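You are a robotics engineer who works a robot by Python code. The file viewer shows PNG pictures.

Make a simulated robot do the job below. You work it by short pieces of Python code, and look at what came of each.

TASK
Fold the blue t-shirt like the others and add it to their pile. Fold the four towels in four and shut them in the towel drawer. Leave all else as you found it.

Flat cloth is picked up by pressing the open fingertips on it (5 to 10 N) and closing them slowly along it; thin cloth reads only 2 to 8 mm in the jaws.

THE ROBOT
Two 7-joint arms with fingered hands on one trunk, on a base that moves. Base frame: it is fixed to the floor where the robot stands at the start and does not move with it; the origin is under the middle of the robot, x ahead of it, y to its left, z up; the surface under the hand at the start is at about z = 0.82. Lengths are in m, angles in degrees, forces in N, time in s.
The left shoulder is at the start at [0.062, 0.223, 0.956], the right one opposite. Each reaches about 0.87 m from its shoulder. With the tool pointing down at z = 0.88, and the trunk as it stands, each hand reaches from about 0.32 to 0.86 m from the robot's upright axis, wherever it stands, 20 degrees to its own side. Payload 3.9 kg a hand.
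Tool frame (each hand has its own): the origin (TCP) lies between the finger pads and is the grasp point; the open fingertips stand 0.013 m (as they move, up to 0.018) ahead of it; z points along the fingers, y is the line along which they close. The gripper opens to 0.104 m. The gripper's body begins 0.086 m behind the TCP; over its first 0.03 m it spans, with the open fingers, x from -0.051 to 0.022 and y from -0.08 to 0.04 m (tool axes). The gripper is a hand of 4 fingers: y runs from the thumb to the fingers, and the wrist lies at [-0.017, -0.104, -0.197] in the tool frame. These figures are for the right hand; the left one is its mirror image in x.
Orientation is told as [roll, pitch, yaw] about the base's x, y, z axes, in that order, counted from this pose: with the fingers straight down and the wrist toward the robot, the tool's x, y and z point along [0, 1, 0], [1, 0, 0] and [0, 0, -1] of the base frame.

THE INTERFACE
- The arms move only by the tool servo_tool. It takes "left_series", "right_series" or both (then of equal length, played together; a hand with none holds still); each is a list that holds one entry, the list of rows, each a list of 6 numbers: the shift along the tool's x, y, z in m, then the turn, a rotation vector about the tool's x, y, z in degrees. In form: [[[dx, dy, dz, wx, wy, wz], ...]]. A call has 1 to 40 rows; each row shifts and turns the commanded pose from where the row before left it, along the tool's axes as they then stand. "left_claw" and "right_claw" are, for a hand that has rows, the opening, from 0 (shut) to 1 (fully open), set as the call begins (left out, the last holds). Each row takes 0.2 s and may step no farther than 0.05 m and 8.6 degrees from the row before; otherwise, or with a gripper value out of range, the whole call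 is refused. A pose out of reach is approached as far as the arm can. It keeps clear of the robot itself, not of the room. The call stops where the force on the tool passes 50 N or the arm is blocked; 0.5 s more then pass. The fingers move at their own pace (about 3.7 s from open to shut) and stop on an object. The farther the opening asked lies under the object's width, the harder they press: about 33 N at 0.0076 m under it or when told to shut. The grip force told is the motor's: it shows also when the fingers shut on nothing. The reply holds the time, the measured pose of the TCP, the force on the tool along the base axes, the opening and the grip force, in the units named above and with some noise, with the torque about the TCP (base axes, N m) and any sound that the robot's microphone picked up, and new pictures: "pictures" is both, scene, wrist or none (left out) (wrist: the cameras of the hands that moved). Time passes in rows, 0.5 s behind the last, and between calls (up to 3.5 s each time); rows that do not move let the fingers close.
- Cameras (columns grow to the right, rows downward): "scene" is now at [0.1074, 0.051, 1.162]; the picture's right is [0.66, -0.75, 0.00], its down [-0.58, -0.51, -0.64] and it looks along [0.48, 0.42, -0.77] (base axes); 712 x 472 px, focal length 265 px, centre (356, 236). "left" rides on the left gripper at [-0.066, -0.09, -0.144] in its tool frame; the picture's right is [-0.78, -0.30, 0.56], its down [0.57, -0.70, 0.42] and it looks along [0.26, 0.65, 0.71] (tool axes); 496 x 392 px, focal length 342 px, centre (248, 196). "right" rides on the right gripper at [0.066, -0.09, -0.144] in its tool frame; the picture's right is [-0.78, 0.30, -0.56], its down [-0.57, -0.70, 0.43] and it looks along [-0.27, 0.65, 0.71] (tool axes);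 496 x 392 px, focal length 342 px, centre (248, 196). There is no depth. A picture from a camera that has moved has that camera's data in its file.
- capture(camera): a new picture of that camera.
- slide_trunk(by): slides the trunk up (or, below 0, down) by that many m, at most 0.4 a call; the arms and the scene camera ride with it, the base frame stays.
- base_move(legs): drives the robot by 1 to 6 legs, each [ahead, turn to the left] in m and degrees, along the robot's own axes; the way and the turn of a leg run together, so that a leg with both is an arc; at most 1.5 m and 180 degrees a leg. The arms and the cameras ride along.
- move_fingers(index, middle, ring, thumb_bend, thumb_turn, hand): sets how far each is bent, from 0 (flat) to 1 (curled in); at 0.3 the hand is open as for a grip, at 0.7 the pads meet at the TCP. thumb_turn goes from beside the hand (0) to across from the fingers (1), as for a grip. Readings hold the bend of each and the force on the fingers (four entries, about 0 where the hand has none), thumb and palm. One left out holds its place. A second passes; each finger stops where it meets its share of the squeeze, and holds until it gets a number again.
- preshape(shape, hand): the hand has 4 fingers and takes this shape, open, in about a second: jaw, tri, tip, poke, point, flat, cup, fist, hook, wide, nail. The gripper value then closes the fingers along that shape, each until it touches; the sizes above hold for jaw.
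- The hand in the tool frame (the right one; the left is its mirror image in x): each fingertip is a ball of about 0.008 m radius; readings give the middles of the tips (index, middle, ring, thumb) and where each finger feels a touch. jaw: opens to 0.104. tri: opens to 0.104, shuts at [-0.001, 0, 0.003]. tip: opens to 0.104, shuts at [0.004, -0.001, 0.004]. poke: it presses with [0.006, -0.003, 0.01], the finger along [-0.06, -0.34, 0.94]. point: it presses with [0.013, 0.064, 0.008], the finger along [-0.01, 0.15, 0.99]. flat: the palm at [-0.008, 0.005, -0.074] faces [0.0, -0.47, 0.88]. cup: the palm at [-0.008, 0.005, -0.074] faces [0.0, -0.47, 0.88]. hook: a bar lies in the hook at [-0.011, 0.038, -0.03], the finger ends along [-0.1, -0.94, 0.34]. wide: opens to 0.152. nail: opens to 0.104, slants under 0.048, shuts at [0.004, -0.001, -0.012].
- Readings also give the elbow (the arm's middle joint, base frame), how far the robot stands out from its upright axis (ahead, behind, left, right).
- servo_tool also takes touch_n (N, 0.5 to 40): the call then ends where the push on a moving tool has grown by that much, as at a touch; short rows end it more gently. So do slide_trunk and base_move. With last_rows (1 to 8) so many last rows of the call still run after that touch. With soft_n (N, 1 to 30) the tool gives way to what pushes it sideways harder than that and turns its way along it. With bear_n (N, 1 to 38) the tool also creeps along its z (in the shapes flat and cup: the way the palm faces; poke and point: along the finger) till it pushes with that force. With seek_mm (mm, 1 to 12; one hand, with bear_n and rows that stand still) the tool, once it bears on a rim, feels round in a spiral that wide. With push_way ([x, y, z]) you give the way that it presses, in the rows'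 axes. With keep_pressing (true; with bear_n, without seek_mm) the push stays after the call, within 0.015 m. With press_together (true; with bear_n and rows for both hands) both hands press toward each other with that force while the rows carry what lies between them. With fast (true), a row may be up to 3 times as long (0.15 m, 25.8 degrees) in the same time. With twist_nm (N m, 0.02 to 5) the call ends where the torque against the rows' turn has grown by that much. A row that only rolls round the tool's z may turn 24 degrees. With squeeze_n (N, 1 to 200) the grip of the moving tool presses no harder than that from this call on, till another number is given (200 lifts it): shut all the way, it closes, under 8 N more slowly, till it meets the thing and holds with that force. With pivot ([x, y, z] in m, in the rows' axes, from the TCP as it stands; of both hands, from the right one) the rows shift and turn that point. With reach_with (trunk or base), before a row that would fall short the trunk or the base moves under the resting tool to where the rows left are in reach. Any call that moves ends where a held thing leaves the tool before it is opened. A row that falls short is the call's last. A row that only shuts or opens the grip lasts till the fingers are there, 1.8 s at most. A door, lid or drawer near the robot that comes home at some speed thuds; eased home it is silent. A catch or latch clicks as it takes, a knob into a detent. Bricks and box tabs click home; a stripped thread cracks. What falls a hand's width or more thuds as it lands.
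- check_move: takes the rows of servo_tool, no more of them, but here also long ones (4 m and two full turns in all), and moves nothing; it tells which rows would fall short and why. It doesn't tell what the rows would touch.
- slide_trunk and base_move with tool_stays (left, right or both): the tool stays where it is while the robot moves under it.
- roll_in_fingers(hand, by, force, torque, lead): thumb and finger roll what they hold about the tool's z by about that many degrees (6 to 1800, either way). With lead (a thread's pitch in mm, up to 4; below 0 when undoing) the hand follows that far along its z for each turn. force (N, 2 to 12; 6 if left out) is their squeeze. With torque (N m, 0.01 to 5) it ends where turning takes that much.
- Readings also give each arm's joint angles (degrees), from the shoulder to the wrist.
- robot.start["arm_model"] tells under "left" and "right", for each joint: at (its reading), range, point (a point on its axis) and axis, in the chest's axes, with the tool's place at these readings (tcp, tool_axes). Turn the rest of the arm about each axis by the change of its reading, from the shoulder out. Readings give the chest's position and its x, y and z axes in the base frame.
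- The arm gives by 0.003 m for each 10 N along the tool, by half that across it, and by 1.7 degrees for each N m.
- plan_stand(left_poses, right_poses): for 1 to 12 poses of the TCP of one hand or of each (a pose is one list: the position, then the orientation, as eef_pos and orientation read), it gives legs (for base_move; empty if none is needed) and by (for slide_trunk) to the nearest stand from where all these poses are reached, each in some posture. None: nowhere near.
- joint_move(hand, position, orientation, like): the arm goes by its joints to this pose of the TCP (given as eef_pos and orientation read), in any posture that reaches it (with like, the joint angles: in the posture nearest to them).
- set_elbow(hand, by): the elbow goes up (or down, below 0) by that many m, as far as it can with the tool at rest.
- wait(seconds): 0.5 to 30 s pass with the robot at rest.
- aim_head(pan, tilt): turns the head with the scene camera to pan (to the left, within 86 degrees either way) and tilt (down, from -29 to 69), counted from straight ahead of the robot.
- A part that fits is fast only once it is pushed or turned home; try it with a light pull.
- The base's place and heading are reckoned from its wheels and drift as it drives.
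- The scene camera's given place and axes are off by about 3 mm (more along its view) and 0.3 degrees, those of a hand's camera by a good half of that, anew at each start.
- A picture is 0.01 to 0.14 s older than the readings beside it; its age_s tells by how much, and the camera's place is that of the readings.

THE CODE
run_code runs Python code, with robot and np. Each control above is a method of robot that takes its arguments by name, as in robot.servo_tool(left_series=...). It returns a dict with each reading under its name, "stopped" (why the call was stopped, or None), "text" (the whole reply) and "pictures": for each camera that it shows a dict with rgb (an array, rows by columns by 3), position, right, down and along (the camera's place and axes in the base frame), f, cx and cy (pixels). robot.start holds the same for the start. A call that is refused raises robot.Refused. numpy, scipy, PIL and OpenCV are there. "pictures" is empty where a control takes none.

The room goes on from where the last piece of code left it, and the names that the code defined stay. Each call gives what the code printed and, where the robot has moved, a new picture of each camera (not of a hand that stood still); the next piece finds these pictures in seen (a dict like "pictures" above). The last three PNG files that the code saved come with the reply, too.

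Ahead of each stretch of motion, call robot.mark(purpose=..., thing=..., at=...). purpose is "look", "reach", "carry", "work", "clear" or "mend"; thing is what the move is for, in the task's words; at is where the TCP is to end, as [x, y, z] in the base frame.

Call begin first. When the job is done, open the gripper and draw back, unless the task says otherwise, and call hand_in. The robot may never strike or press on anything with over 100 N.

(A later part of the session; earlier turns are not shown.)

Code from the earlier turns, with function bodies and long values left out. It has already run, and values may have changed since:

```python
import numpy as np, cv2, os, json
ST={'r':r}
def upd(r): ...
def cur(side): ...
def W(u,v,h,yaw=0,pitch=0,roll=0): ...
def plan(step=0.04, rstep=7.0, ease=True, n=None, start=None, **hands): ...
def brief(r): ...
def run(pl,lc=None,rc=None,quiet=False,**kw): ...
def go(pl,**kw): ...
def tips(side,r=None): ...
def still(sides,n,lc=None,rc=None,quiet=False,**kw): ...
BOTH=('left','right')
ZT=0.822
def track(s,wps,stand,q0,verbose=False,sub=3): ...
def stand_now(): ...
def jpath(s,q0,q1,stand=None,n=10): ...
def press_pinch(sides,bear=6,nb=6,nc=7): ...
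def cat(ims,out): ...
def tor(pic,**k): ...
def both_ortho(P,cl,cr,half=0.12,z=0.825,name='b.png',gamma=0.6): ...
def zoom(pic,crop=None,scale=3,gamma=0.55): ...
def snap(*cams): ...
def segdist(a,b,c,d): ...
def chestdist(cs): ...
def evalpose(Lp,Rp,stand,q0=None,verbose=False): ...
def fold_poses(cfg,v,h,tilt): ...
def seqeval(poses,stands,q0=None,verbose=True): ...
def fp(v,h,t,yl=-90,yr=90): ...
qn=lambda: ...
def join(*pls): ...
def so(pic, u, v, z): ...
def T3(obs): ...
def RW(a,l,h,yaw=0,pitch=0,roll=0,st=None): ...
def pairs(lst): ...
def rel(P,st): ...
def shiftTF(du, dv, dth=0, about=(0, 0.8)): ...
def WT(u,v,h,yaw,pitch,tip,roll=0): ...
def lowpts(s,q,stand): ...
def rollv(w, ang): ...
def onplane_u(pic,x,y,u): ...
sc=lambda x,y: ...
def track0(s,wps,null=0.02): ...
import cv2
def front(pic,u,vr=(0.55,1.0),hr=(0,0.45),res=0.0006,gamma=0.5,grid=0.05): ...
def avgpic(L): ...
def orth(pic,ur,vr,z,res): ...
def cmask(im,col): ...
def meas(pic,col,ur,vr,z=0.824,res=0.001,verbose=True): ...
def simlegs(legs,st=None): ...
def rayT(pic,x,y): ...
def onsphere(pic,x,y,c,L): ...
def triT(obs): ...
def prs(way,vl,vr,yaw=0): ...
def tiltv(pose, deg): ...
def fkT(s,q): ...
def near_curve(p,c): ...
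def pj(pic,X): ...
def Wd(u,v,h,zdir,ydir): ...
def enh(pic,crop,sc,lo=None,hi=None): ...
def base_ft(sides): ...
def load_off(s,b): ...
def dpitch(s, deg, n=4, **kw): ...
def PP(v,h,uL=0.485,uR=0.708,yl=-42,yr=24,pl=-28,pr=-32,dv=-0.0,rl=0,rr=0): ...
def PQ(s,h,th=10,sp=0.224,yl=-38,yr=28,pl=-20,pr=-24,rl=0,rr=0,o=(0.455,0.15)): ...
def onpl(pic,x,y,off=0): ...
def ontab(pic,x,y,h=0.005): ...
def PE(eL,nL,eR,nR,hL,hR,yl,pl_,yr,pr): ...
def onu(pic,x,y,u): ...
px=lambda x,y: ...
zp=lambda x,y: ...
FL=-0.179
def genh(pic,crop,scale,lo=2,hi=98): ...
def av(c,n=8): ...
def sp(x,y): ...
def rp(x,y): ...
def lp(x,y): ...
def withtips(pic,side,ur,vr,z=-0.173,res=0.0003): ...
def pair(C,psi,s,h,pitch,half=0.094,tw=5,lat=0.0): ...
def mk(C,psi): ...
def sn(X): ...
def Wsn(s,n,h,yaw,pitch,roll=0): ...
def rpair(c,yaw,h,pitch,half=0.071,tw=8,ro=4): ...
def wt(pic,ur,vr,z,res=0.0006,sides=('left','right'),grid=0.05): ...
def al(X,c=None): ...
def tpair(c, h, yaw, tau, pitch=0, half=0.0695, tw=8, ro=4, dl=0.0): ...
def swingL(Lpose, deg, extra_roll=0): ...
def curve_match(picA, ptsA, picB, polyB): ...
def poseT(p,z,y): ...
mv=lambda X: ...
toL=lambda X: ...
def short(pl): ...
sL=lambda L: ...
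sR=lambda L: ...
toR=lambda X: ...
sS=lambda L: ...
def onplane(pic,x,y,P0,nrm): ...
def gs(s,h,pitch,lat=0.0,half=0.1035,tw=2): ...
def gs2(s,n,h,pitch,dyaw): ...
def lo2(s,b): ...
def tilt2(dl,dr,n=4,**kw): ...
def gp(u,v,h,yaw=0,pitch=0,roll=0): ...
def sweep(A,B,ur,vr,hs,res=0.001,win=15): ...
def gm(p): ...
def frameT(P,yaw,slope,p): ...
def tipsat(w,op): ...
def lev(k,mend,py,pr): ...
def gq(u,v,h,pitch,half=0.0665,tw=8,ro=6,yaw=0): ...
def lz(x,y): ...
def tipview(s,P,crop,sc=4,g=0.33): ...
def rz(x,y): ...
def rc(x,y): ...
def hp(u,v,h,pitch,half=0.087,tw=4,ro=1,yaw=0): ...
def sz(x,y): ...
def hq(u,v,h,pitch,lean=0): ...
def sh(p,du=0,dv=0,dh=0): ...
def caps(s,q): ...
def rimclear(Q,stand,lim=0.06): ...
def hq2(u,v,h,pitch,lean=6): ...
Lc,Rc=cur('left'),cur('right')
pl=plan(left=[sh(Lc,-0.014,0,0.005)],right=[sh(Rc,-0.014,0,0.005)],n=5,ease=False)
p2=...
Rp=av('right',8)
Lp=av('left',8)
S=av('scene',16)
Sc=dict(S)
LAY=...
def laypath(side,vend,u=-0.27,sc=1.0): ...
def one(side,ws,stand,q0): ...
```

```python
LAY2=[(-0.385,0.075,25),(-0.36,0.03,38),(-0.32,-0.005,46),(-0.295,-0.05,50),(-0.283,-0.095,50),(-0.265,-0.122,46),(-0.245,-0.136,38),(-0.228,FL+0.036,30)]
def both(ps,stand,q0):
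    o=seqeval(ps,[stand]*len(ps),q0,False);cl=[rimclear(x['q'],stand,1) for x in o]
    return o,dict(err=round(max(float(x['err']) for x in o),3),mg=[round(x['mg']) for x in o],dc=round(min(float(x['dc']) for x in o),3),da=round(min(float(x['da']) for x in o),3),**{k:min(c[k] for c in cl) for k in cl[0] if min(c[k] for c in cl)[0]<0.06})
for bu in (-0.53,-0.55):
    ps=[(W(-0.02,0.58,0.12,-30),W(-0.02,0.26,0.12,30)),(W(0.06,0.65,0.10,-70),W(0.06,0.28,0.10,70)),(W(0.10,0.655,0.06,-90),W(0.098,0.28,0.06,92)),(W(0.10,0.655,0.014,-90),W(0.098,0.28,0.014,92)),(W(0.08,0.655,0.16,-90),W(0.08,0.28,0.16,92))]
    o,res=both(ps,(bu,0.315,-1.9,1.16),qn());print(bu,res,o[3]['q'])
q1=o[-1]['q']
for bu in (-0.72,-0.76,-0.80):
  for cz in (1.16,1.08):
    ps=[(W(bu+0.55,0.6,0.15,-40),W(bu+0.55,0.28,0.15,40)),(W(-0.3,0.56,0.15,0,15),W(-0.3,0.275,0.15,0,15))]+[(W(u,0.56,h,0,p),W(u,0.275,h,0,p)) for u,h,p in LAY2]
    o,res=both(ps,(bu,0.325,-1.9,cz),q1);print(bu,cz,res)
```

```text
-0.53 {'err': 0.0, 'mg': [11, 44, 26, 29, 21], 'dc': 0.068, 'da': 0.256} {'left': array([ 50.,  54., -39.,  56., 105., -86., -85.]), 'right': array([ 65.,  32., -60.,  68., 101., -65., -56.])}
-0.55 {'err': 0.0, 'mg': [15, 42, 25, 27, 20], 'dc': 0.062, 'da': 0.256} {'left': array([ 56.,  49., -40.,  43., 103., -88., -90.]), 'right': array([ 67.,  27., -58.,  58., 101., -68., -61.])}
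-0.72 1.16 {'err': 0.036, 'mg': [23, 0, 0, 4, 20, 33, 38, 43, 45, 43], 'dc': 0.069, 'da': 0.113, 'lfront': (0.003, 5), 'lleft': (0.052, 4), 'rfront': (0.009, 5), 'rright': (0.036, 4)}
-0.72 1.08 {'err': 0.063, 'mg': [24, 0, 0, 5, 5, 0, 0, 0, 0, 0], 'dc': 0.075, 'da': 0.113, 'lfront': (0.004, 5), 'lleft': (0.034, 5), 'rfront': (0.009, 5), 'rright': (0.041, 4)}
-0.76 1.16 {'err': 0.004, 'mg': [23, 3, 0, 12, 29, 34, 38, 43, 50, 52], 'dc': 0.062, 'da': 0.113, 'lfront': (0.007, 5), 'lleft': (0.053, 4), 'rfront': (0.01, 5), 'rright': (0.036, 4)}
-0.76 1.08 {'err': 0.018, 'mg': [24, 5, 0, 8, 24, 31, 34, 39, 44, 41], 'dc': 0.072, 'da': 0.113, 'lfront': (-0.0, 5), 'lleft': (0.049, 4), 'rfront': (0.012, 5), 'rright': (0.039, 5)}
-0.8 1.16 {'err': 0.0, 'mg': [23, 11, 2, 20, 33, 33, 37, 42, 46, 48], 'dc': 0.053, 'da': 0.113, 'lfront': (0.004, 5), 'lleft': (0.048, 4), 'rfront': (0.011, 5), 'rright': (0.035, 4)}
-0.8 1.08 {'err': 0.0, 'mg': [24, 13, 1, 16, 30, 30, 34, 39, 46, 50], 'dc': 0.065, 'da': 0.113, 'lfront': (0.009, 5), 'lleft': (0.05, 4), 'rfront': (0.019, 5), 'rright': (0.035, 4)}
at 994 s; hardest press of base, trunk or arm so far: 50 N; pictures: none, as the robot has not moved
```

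```python
Lw=[W(-0.155,0.46,0.05,-15,0,-3),W(-0.10,0.57,0.09,-52),W(-0.044,0.66,0.08,-90,-1)]
Rw=[W(-0.15,0.262,0.05,15,0,0),W(-0.10,0.275,0.09,52),W(-0.046,0.285,0.08,92,-1)]
o,res=both(list(zip(Lw,Rw)),stand_now(),qn());print(res)
robot.mark(purpose='reach',thing='yellow and red towels',at=list(map(float,W(0.098,0.28,0.014)[0])))
r=go(plan(left=Lw,right=Rw,step=0.03,rstep=7),lc=0.6,rc=0.6)
assert not r['stopped']
r=upd(robot.base_move(legs=[[0.14,0]]));brief(r)
Rp=av('right',8);Lp=av('left',8);S=av('scene',8)
cat([wt(Lp,(-0.03,0.25),(0.46,0.86),0.012,sides=('left',)),wt(Rp,(-0.03,0.25),(0.08,0.48),0.012,sides=('right',))],'o.png')
```

```text
{'err': 0.0, 'mg': [15, 34, 25], 'dc': 0.071, 'da': 0.085, 'ltable': (0.049, 5)}
t=997.5 stopped=None
 L uvh=[-0.0439  0.6599  0.079 ] rpy=[ -0.3  -1.3 -89.9] F=[0.4, -0.7, 0.6] w=0.0606 g=0.1 ff=[0.0, 0.0, 0.0, 0.0, 0.1, 0.1] q=[ 56  57 -38  56 108 -90 -82] elb=[-0.38  0.73  1.11]
 R uvh=[-0.0458  0.2846  0.08  ] rpy=[ 0.1 -1.2 91.7] F=[-1.2, -0.8, -0.4] w=0.0630 g=0.0 ff=[0.1, 0.0, 0.1, 0.0, 0.1, 0.0] q=[ 74  37 -66  69 112 -65 -55] elb=[-0.33  0.    1.14]
 base uv=[-0.684  0.317] hd=-1.9 chest z=1.163
  | left joints allow a turn about the tool's z of: [20.0, -250.0]
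  | right joints allow a turn about the tool's z of: [200.0, -30.0]
  | hardest press of base, trunk or arm so far: 50 N
  | stops so far: 1
t=999.2 stopped=None
 L uvh=[0.0999 0.6561 0.0778] rpy=[ -0.4  -1.2 -89.7] F=[0.3, -0.6, 1.0] w=0.0606 g=0.1 ff=[0.0, 0.0, 0.0, 0.0, 0.0, 0.0] q=[ 56  57 -39  56 108 -90 -82] elb=[-0.23  0.72  1.11]
 R uvh=[0.098  0.2805 0.0794] rpy=[ 0.  -1.  91.7] F=[-1.0, -0.4, -0.5] w=0.0630 g=0.0 ff=[0.0, 0.1, 0.1, 0.1, 0.0, 0.0] q=[ 74  37 -66  70 112 -65 -55] elb=[-0.19 -0.    1.14]
 base uv=[-0.542  0.316] hd=-1.6 chest z=1.163
  | hardest press of base, trunk or arm so far: 50 N
  | stops so far: 1
at 999 s; hardest press of base, trunk or arm so far: 50 N; pictures: scene, right, left, o.png
```

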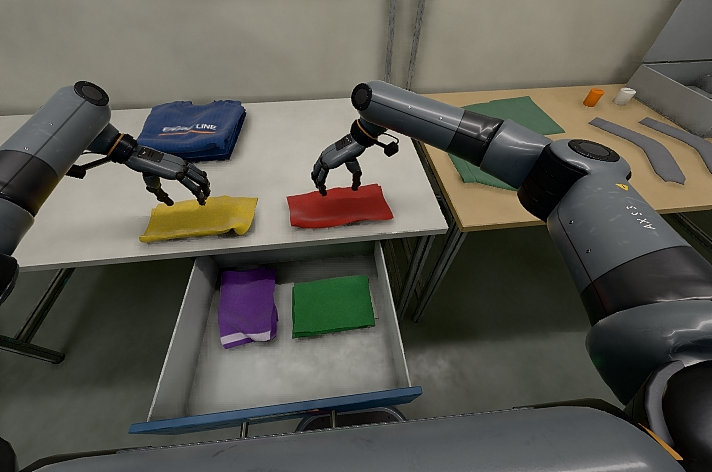

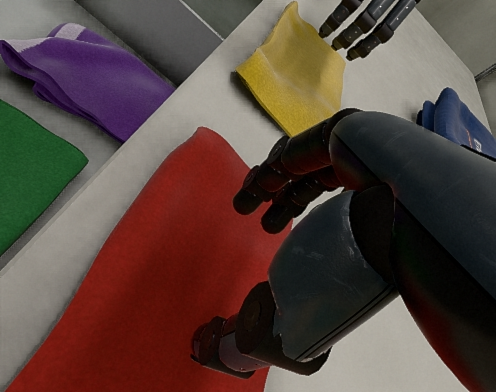

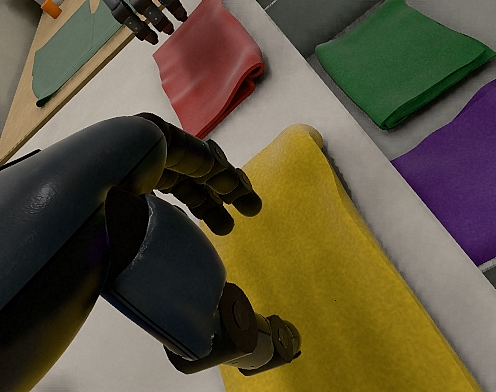

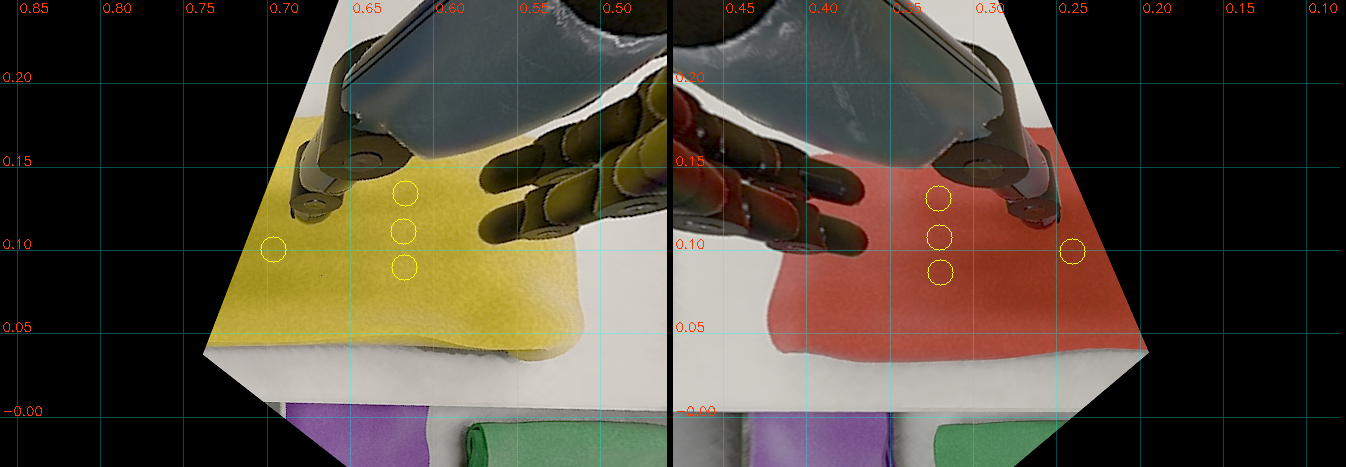

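```python
S=av('scene',24);Lp=av('left',10);Rp=av('right',10)
Sc=dict(S);Sc['cx']=S['cx']-4.5;Sc['cy']=S['cy']-2.5
im=zoom(S,(125,165,410,250),4.5,0.55).copy()
for s in BOTH:
    for t in tips(s): cv2.circle(im,tuple(((pj(Sc,t-[0,0,ZT])+0.5-[125,165])*4.5).astype(int)),13,(0,255,255),1)
cat([im],'a.png')
cat([tor(Sc,ur=(-0.03,0.27),vr=(0.1,0.87),z=ZT+0.01,res=0.0006,gamma=0.6,grid=0.05)],'b.png')
cat([zoom(S,(205,255,390,360),4.5,0.5),zoom(Rp,(0,0,200,180),3,0.4)],'c.png')
```

```text
at 999 s; hardest press of base, trunk or arm so far: 50 N; pictures: a.png, b.png, c.png
```

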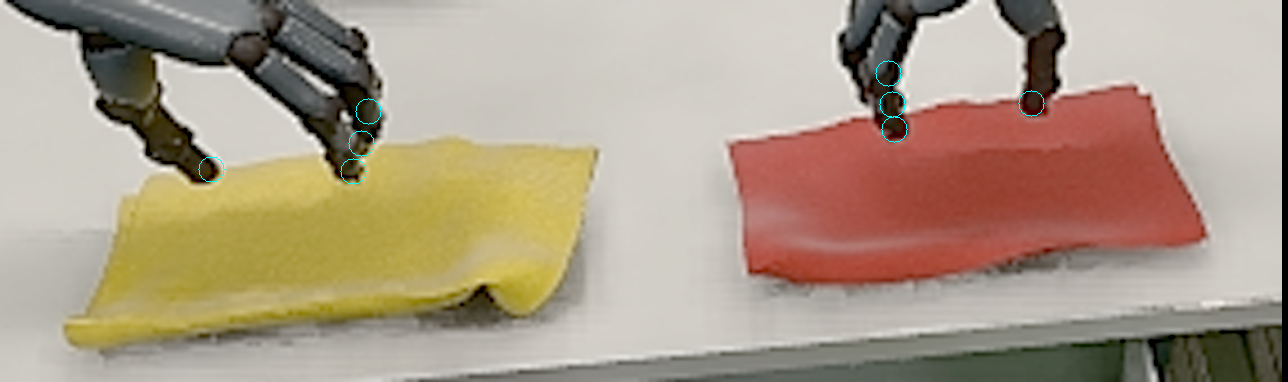

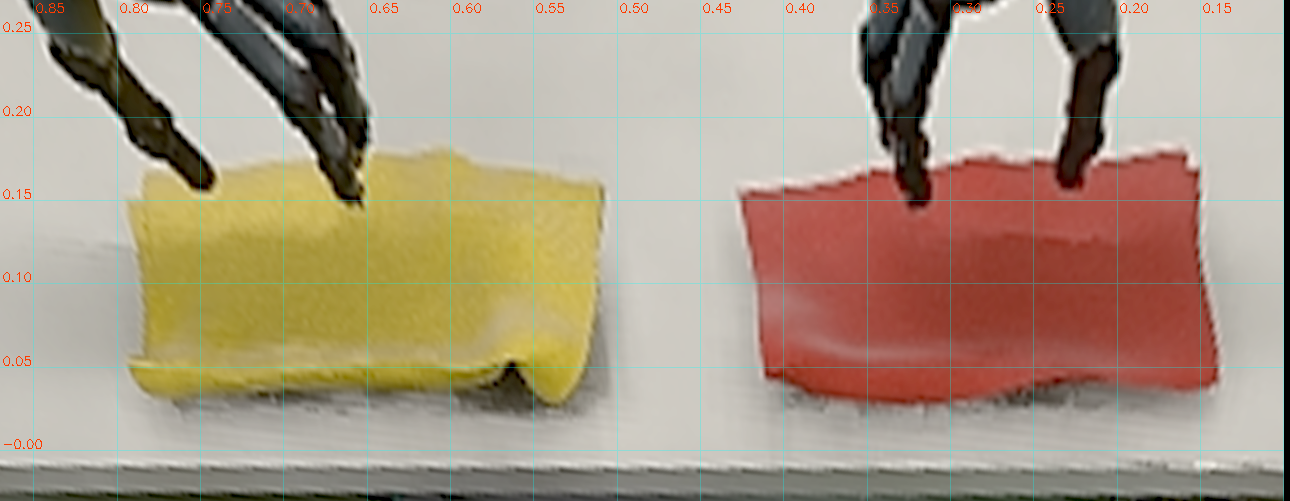

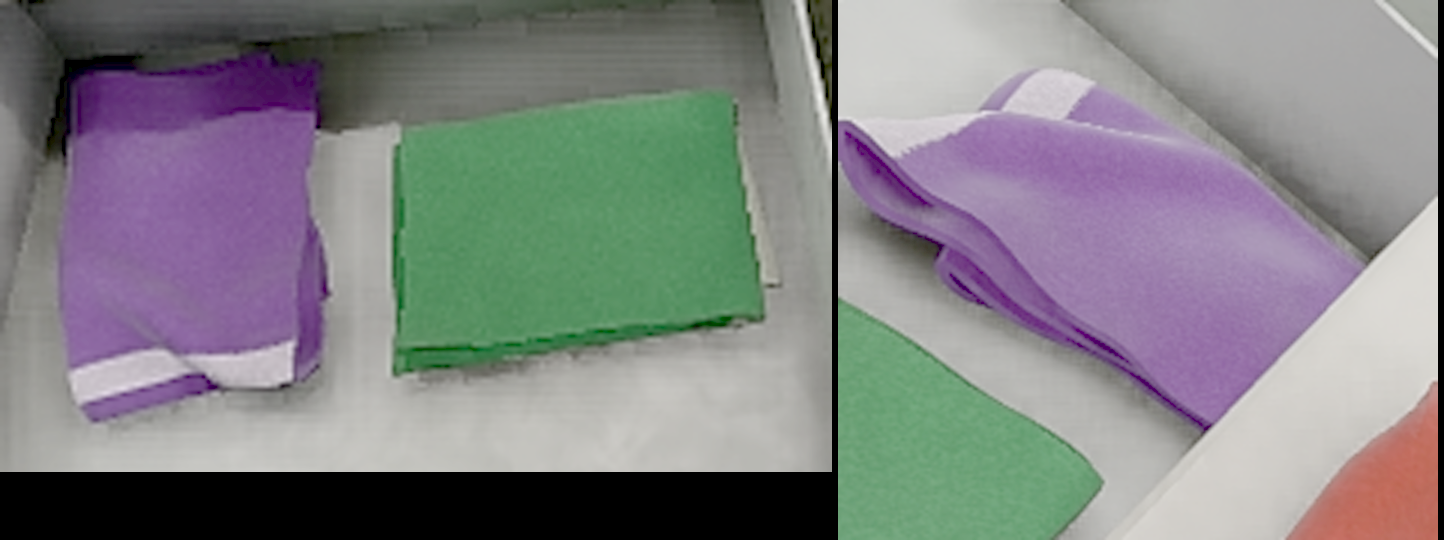

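```python
b=base_ft(['left','right'])
gl=W(0.102,0.651,0.018,-92,-0.7);gr=W(0.100,0.280,0.016,94,-1.3)
r=go(plan(left=[gl],right=[gr],step=0.018),quiet=True)
r=still(['left','right'],6,bear_n=10,quiet=True);brief(r)
for s in ('left','right'): print(s,lo2(s,b),np.round(tips(s)-[0,0,ZT],4)[:,2].tolist())
S0=av('scene',8);Lp=av('left',3);Rp=av('right',3)
cat([zoom(S0,(125,165,410,250),4.5,0.55)],'a.png')
```

```text
t=1002.6 stopped=None
 L uvh=[0.1002 0.6506 0.0128] rpy=[  0.6  -0.8 -91.8] F=[1.3, 0.7, 9.0] w=0.0615 g=0.1 ff=[0.1, 0.0, 0.0, 0.0, 0.0, 0.1] q=[ 54  50 -40  47 104 -88 -91] elb=[-0.22  0.7   1.09]
 R uvh=[0.0984 0.2808 0.013 ] rpy=[-0.3 -1.  93.7] F=[-0.7, -1.7, 9.3] w=0.0627 g=0.0 ff=[0.0, 0.1, 0.1, 0.0, 0.1, 0.0] q=[ 70  30 -66  60 110 -64 -64] elb=[-0.19  0.02  1.1 ]
 base uv=[-0.542  0.316] hd=-1.6 chest z=1.163
  | left joints allow a turn about the tool's z of: [10.0, -230.0]
  | right joints allow a turn about the tool's z of: [190.0, -20.0]
  | hardest press of base, trunk or arm so far: 50 N
  | stops so far: 1
left (0.0243, 0.0065, array([ 1.1, -1.2, -8. ])) [0.009, 0.0105, 0.0135, 0.0095]
right (-0.0085, -0.0037, array([-0.2, -1.2, -9.8])) [0.0096, 0.0095, 0.0132, 0.0086]
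at 1003 s; hardest press of base, trunk or arm so far: 50 N; pictures: scene, right, left, a.png
```

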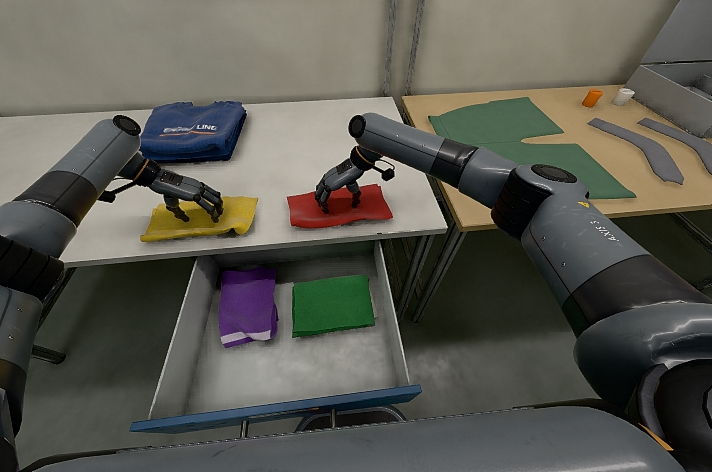

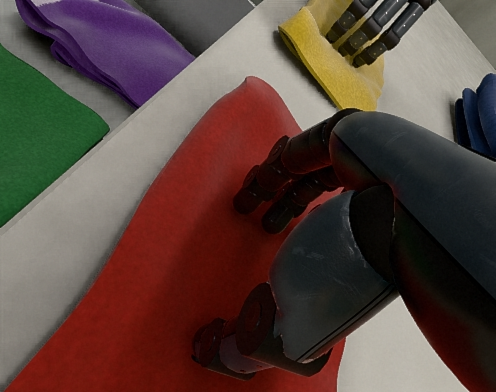

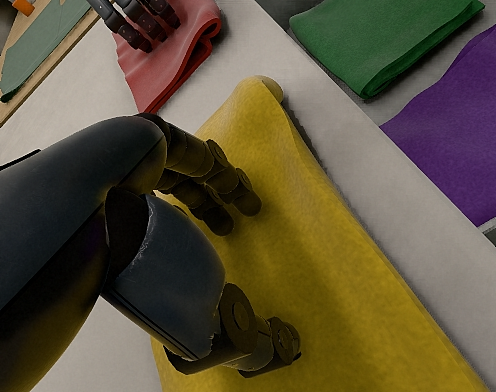

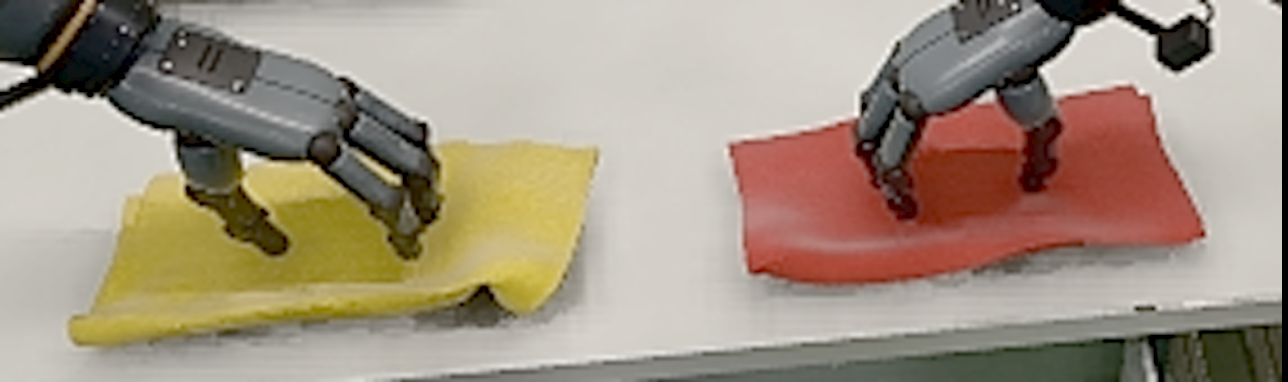

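```python
r=tilt2(-0.8,0.25,bear_n=10)
for s in ('left','right'): print(s,lo2(s,b),load_off(s,b),np.round(tips(s)-[0,0,ZT],4)[:,2].tolist(),r[s+'_orientation'])
```

```text
left (0.0083, 0.0015, array([ 0.4,  0.5, -9. ])) (0.0088, 0.0015, array([ 0.4,  0.1, -9.1])) [0.0095, 0.0094, 0.0132, 0.0081] [0.4, -1.4, -88.6]
right (-0.0034, -0.0011, array([-1.3, -1. , -9.6])) (-0.0035, -0.0013, array([-1.1, -0.8, -9.9])) [0.0095, 0.0095, 0.0131, 0.0095] [-0.4, -1.0, 97.5]
at 1004 s; hardest press of base, trunk or arm so far: 50 N; pictures: scene, left
```

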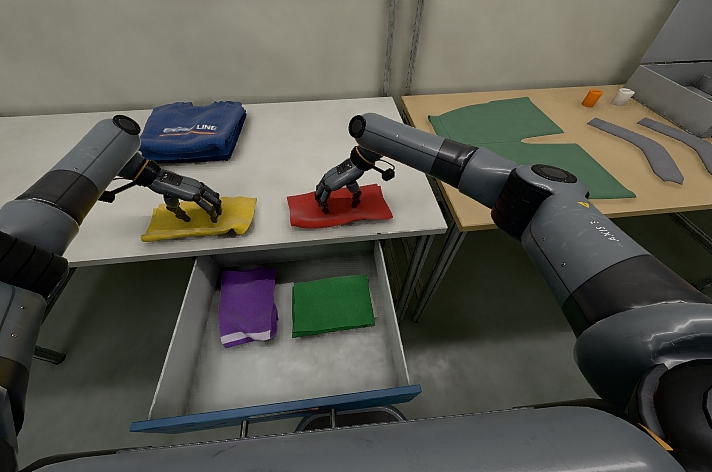

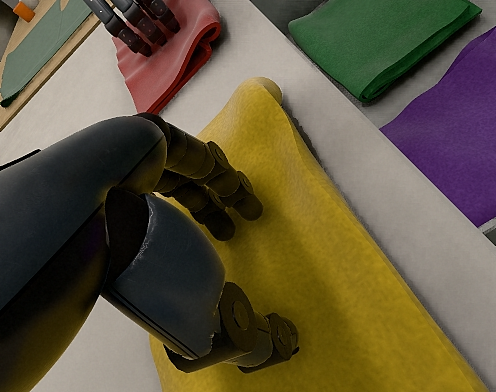

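```python
import inspect, linecache
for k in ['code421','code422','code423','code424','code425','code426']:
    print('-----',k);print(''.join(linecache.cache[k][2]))
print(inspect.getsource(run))
brief(ST['r'])
```

```text
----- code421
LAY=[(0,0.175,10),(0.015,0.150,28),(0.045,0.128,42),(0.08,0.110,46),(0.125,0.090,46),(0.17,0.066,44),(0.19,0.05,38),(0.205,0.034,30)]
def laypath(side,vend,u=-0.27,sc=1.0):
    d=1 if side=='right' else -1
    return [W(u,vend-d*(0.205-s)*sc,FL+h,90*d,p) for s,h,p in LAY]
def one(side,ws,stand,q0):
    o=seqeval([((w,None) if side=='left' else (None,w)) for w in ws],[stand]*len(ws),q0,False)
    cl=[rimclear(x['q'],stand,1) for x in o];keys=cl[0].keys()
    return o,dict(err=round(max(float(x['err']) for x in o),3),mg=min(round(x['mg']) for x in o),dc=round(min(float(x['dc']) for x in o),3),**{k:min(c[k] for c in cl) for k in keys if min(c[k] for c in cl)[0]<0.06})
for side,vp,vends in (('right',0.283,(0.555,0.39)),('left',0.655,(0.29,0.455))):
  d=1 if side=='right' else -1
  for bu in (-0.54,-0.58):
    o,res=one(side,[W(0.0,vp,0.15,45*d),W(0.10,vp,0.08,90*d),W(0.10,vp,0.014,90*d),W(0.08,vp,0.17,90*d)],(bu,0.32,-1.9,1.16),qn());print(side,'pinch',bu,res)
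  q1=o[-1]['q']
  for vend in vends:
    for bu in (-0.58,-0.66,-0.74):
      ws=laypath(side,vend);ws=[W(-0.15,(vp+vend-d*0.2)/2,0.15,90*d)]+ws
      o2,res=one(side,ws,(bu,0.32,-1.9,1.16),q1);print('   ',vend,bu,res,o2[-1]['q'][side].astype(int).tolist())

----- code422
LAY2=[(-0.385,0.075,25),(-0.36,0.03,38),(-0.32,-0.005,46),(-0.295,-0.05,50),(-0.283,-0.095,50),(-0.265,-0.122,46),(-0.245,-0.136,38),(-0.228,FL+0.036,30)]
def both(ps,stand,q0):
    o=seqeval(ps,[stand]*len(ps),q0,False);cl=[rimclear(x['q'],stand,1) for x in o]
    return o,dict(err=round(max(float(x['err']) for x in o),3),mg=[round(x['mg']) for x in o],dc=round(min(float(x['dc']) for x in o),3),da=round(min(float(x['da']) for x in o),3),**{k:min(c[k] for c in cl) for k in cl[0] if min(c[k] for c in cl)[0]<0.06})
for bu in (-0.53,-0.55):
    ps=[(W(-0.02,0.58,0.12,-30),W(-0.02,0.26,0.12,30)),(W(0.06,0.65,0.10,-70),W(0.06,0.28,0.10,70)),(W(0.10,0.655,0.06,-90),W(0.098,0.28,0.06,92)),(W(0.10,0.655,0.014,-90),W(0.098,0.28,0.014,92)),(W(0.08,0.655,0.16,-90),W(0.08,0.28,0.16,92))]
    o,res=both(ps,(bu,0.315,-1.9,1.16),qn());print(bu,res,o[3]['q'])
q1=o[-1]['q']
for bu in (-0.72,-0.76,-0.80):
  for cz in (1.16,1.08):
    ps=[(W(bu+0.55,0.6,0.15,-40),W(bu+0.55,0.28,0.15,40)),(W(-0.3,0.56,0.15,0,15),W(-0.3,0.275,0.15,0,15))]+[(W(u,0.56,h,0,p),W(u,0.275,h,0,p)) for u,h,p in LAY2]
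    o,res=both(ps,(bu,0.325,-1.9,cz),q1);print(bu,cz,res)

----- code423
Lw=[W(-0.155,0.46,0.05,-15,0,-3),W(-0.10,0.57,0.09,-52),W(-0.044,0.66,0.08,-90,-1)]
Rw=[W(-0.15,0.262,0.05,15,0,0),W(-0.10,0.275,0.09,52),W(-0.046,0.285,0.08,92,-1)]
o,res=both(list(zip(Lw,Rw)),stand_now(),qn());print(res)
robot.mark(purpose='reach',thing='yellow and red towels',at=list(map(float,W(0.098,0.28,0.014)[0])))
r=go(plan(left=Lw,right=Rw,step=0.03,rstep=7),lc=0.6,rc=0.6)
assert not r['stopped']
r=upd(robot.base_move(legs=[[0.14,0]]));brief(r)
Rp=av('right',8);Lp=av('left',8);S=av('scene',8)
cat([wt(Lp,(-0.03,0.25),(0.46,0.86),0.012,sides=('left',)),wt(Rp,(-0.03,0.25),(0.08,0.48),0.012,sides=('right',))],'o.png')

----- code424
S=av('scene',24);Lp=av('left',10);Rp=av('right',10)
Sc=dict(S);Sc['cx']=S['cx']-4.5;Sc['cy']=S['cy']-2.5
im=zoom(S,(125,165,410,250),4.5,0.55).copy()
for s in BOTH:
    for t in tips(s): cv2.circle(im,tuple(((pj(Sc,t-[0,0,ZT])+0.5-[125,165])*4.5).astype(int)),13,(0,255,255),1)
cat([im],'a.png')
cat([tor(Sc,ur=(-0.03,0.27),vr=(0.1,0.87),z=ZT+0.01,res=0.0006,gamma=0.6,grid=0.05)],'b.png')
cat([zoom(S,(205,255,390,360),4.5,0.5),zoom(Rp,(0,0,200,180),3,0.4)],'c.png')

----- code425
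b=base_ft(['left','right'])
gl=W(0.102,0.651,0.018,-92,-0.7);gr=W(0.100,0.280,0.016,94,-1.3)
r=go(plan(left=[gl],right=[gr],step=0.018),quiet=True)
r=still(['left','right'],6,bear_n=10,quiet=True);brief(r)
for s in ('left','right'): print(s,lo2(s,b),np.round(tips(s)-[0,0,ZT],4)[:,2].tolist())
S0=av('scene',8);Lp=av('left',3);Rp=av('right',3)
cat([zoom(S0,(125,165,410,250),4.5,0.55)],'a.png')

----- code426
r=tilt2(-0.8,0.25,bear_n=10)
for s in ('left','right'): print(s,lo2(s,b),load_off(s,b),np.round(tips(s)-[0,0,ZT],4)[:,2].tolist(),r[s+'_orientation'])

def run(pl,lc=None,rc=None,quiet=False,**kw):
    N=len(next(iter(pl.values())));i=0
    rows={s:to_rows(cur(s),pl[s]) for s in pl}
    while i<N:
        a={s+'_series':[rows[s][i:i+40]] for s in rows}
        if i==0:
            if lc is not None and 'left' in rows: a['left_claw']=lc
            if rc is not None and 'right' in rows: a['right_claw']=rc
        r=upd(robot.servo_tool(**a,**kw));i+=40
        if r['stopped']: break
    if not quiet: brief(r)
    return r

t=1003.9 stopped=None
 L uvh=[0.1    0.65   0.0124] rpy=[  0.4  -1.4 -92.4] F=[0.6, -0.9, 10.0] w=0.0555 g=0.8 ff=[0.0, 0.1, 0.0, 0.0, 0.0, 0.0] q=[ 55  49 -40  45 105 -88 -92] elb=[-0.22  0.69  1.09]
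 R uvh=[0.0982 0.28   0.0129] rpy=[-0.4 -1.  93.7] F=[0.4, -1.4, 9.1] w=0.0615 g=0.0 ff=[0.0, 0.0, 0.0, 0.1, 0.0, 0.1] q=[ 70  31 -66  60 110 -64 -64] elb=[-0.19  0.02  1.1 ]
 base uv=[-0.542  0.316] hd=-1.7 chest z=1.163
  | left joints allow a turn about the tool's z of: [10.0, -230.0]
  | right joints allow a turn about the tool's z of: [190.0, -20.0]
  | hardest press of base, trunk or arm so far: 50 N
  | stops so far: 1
at 1004 s; hardest press of base, trunk or arm so far: 50 N; pictures: none, as the robot has not moved
```

```python
S=av('scene',6);L=av('left',6);Rr=av('right',6)
cat([zoom(S,None,2,0.7)],'a.png')
cat([zoom(L,None,1.6,0.6),zoom(Rr,None,1.6,0.6)],'b.png')
```

```text
at 1004 s; hardest press of base, trunk or arm so far: 50 N; pictures: a.png, b.png
```

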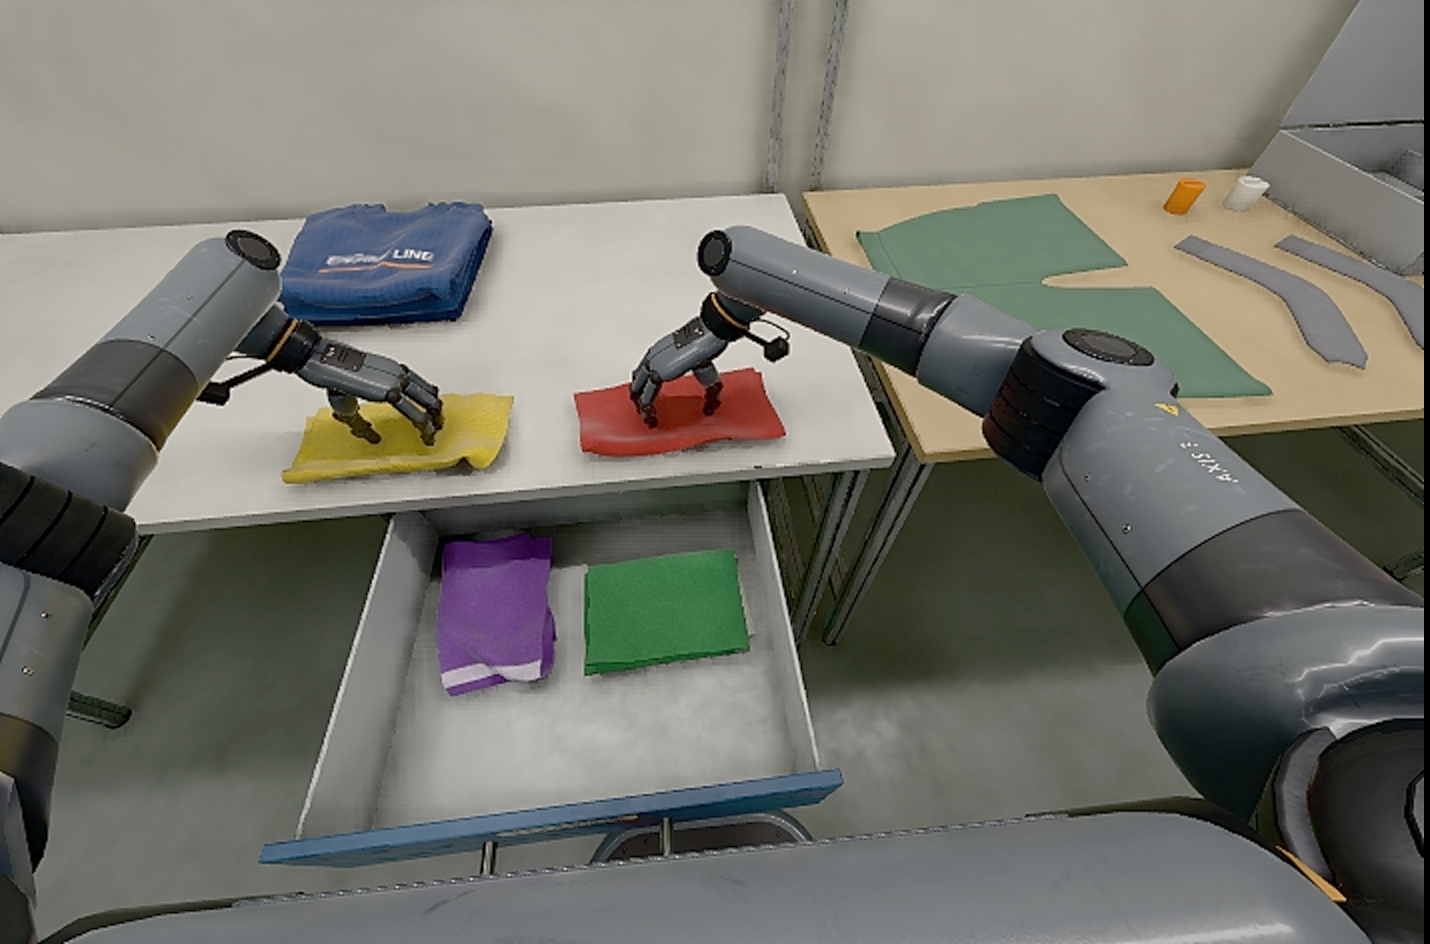

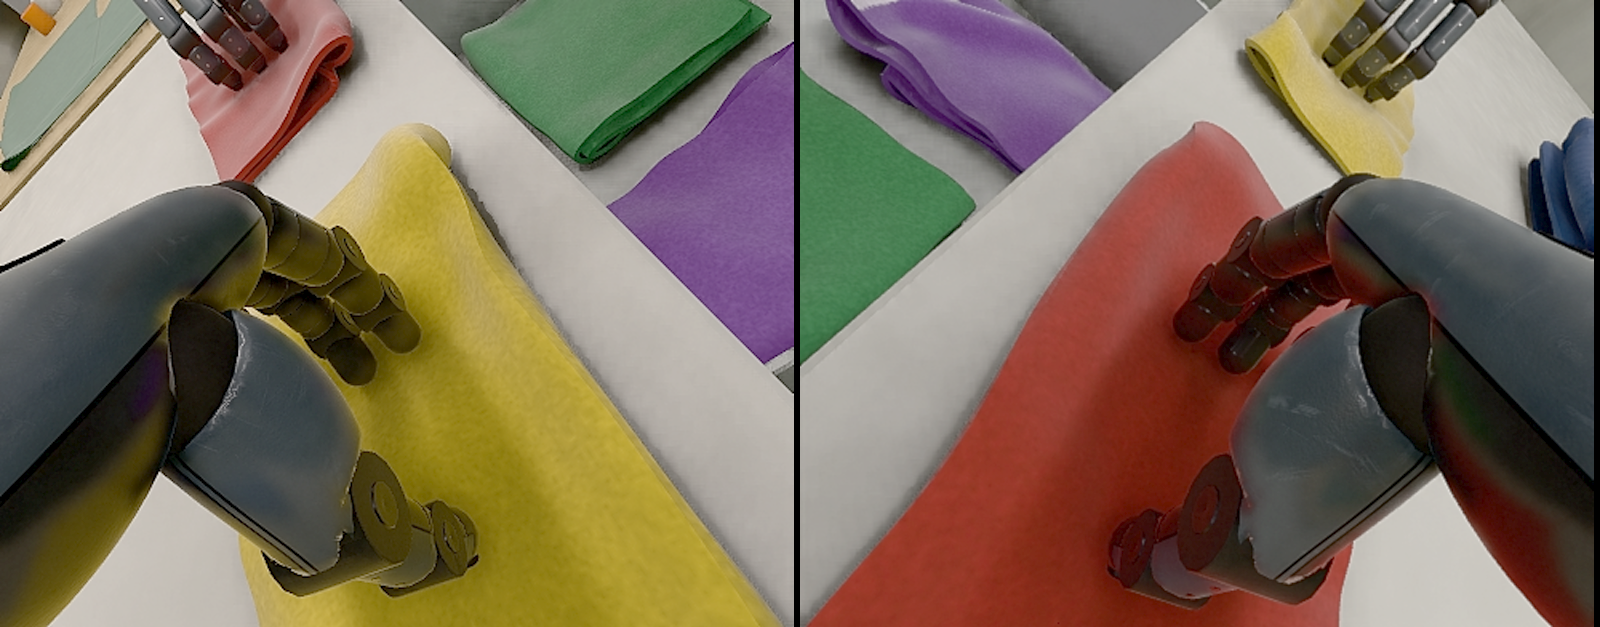

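```python
robot.mark(purpose='work',thing='yellow and red towels',at=list(map(float,W(0.09,0.28,0.15)[0])))
r=still(['left','right'],9,lc=0,rc=0,bear_n=10)
for s in ('left','right'):
    t=tips(s);print(s,np.round(t-[0,0,ZT],4).tolist(),np.round(np.linalg.norm(t[:3]-t[3],axis=1),4))
S=av('scene',6);Lp=av('left',4);Rp=av('right',4)
cat([zoom(S,(125,150,410,250),4.5,0.55)],'a.png')
cat([zoom(Lp,None,1.6,0.5),zoom(Rp,None,1.6,0.5)],'b.png')
```

```text
t=1008.9 stopped=None
 L uvh=[0.0996 0.6495 0.0141] rpy=[  0.3  -1.6 -92.3] F=[-0.7, -2.2, 10.1] w=0.0093 g=33.3 ff=[0.0, 0.0, 0.0, 0.0, 0.0, 0.0] q=[ 55  49 -39  45 105 -89 -92] elb=[-0.22  0.69  1.09]
 R uvh=[0.098  0.2812 0.0134] rpy=[-0.4 -1.3 93.7] F=[-1.3, 0.1, 10.6] w=0.0000 g=32.4 ff=[0.0, 0.0, 0.0, 0.1, 0.0, 0.0] q=[ 70  30 -66  60 110 -64 -64] elb=[-0.19  0.02  1.1 ]
 base uv=[-0.542  0.316] hd=-1.6 chest z=1.163
  | left joints allow a turn about the tool's z of: [10.0, -230.0]
  | right joints allow a turn about the tool's z of: [190.0, -20.0]
  | hardest press of base, trunk or arm so far: 50 N
  | stops so far: 1
left [[0.0915, 0.6346, 0.0101], [0.1104, 0.6356, 0.0101], [0.1293, 0.6412, 0.0136], [0.0977, 0.6563, 0.0138]] [0.0229 0.0245 0.0349]
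right [[0.0909, 0.283, 0.0087], [0.1087, 0.2838, 0.0094], [0.1261, 0.2848, 0.0126], [0.1004, 0.2626, 0.0099]] [0.0225 0.0228 0.034 ]
at 1009 s; hardest press of base, trunk or arm so far: 50 N; pictures: scene, right, left, a.png, b.png
```

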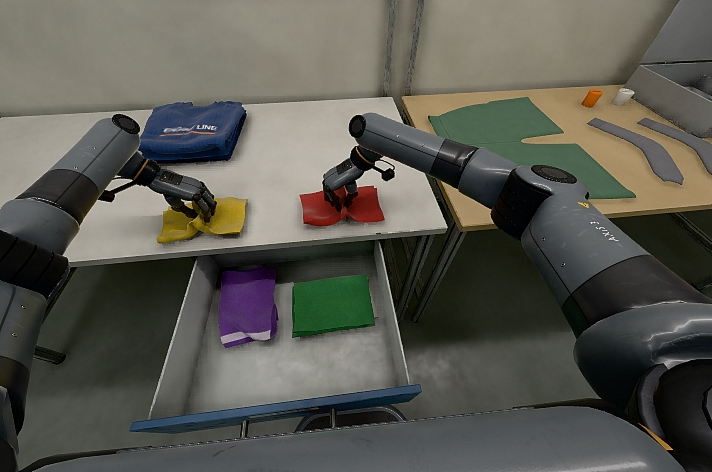

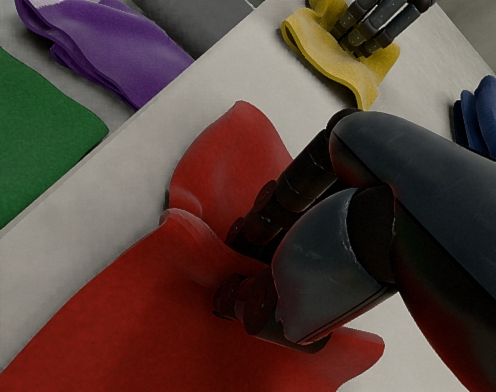

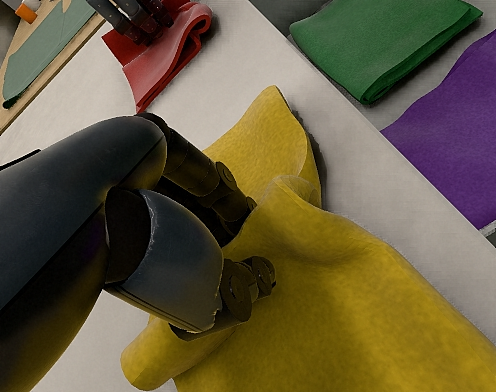

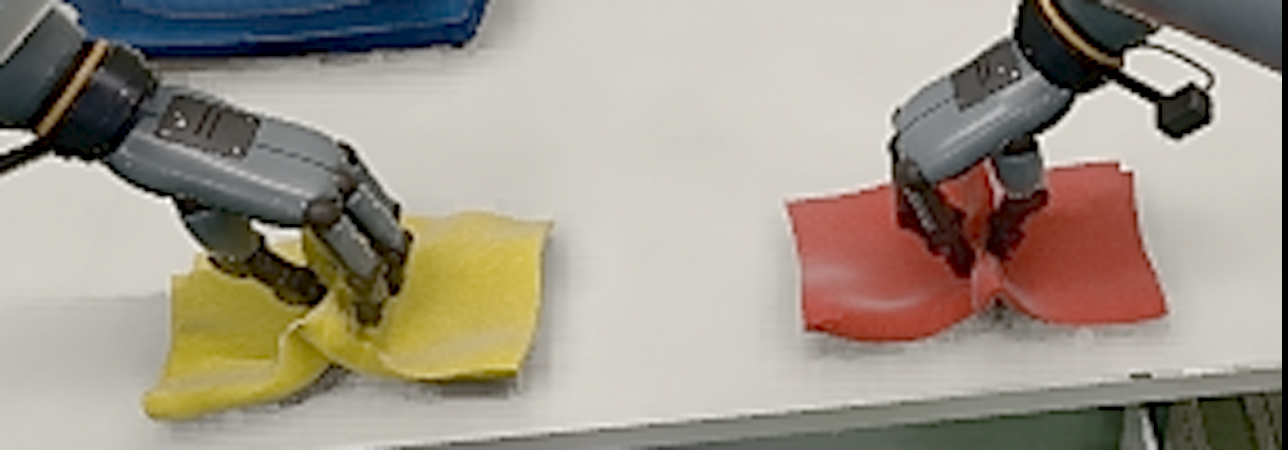

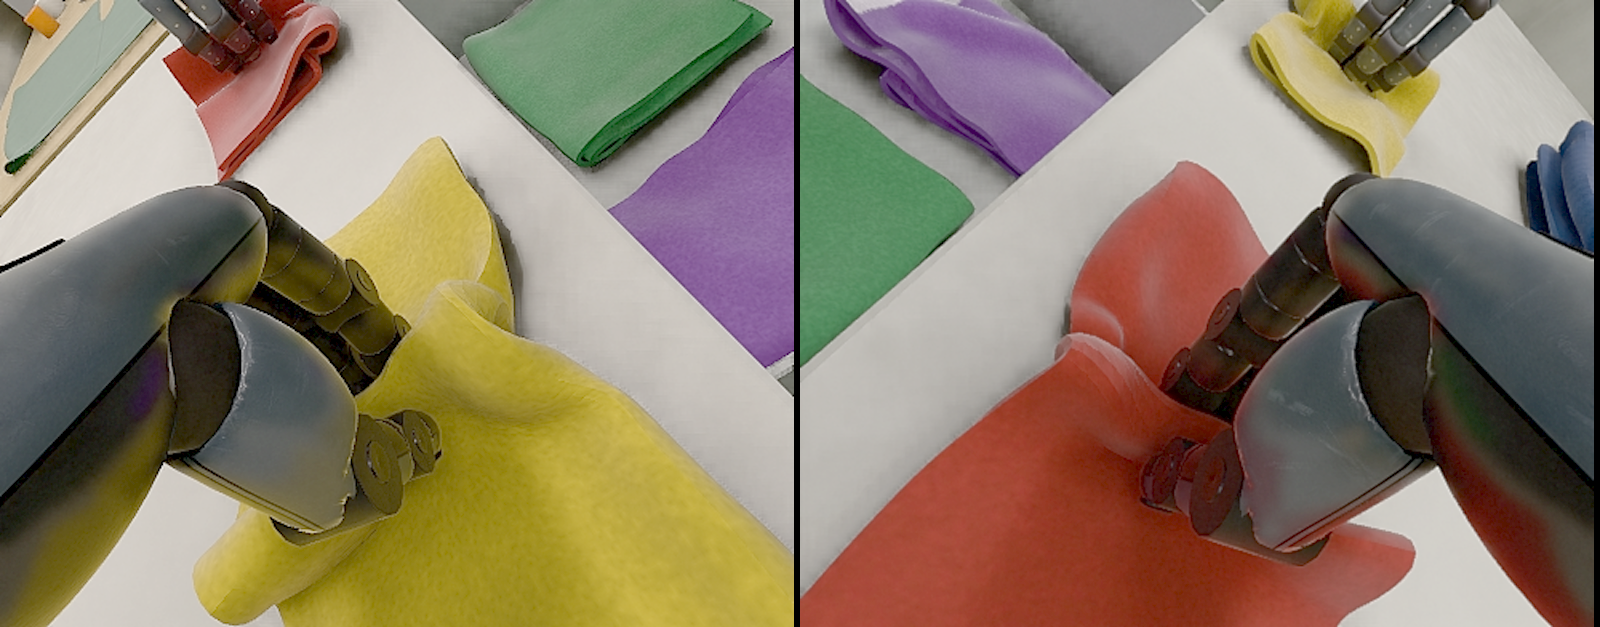

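```python
pl=plan(left=[sh(cur('left'),0,0,0.05),sh(cur('left'),-0.01,0,0.15)],right=[sh(cur('right'),0,0,0.05),sh(cur('right'),-0.01,0,0.15)],step=0.014)
r=go(pl)
for s in ('left','right'):
    t=tips(s);print(s,np.round(t-[0,0,ZT],4).tolist(),np.round(np.linalg.norm(t[:3]-t[3],axis=1),4))
S=av('scene',8);Lp=av('left',4);Rp=av('right',4)
cat([zoom(S,(125,110,410,250),4.5,0.55)],'a.png')
cat([zoom(Lp,None,1.6,0.5),zoom(Rp,None,1.6,0.5)],'b.png')
```

```text
t=1012.0 stopped=None
 L uvh=[0.0907 0.6507 0.1585] rpy=[  0.2  -1.5 -92.3] F=[0.2, -0.5, 0.2] w=0.0036 g=33.2 ff=[0.0, 0.0, 0.0, 0.0, 0.0, 0.0] q=[ 59  61 -35  62 110 -97 -77] elb=[-0.24  0.73  1.14]
 R uvh=[0.0889 0.2807 0.1562] rpy=[ 0.1 -1.1 94.1] F=[-1.0, -0.4, -1.0] w=0.0000 g=33.7 ff=[0.1, 0.0, 0.1, 0.0, 0.1, 0.0] q=[ 78  40 -61  73 113 -72 -52] elb=[-0.19 -0.01  1.16]
 base uv=[-0.542  0.316] hd=-1.6 chest z=1.163
  | left joints allow a turn about the tool's z of: [30.0, -250.0]
  | right joints allow a turn about the tool's z of: [210.0, -40.0]
  | hardest press of base, trunk or arm so far: 50 N
  | stops so far: 1
left [[0.0819, 0.6372, 0.154], [0.1019, 0.6374, 0.153], [0.1205, 0.6457, 0.158], [0.0888, 0.6577, 0.1575]] [0.0219 0.0246 0.0339]
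right [[0.0818, 0.2824, 0.1516], [0.099, 0.2839, 0.1509], [0.1184, 0.2854, 0.1554], [0.0915, 0.2628, 0.1542]] [0.022  0.0226 0.0351]
at 1012 s; hardest press of base, trunk or arm so far: 50 N; pictures: scene, right, left, a.png, b.png
```

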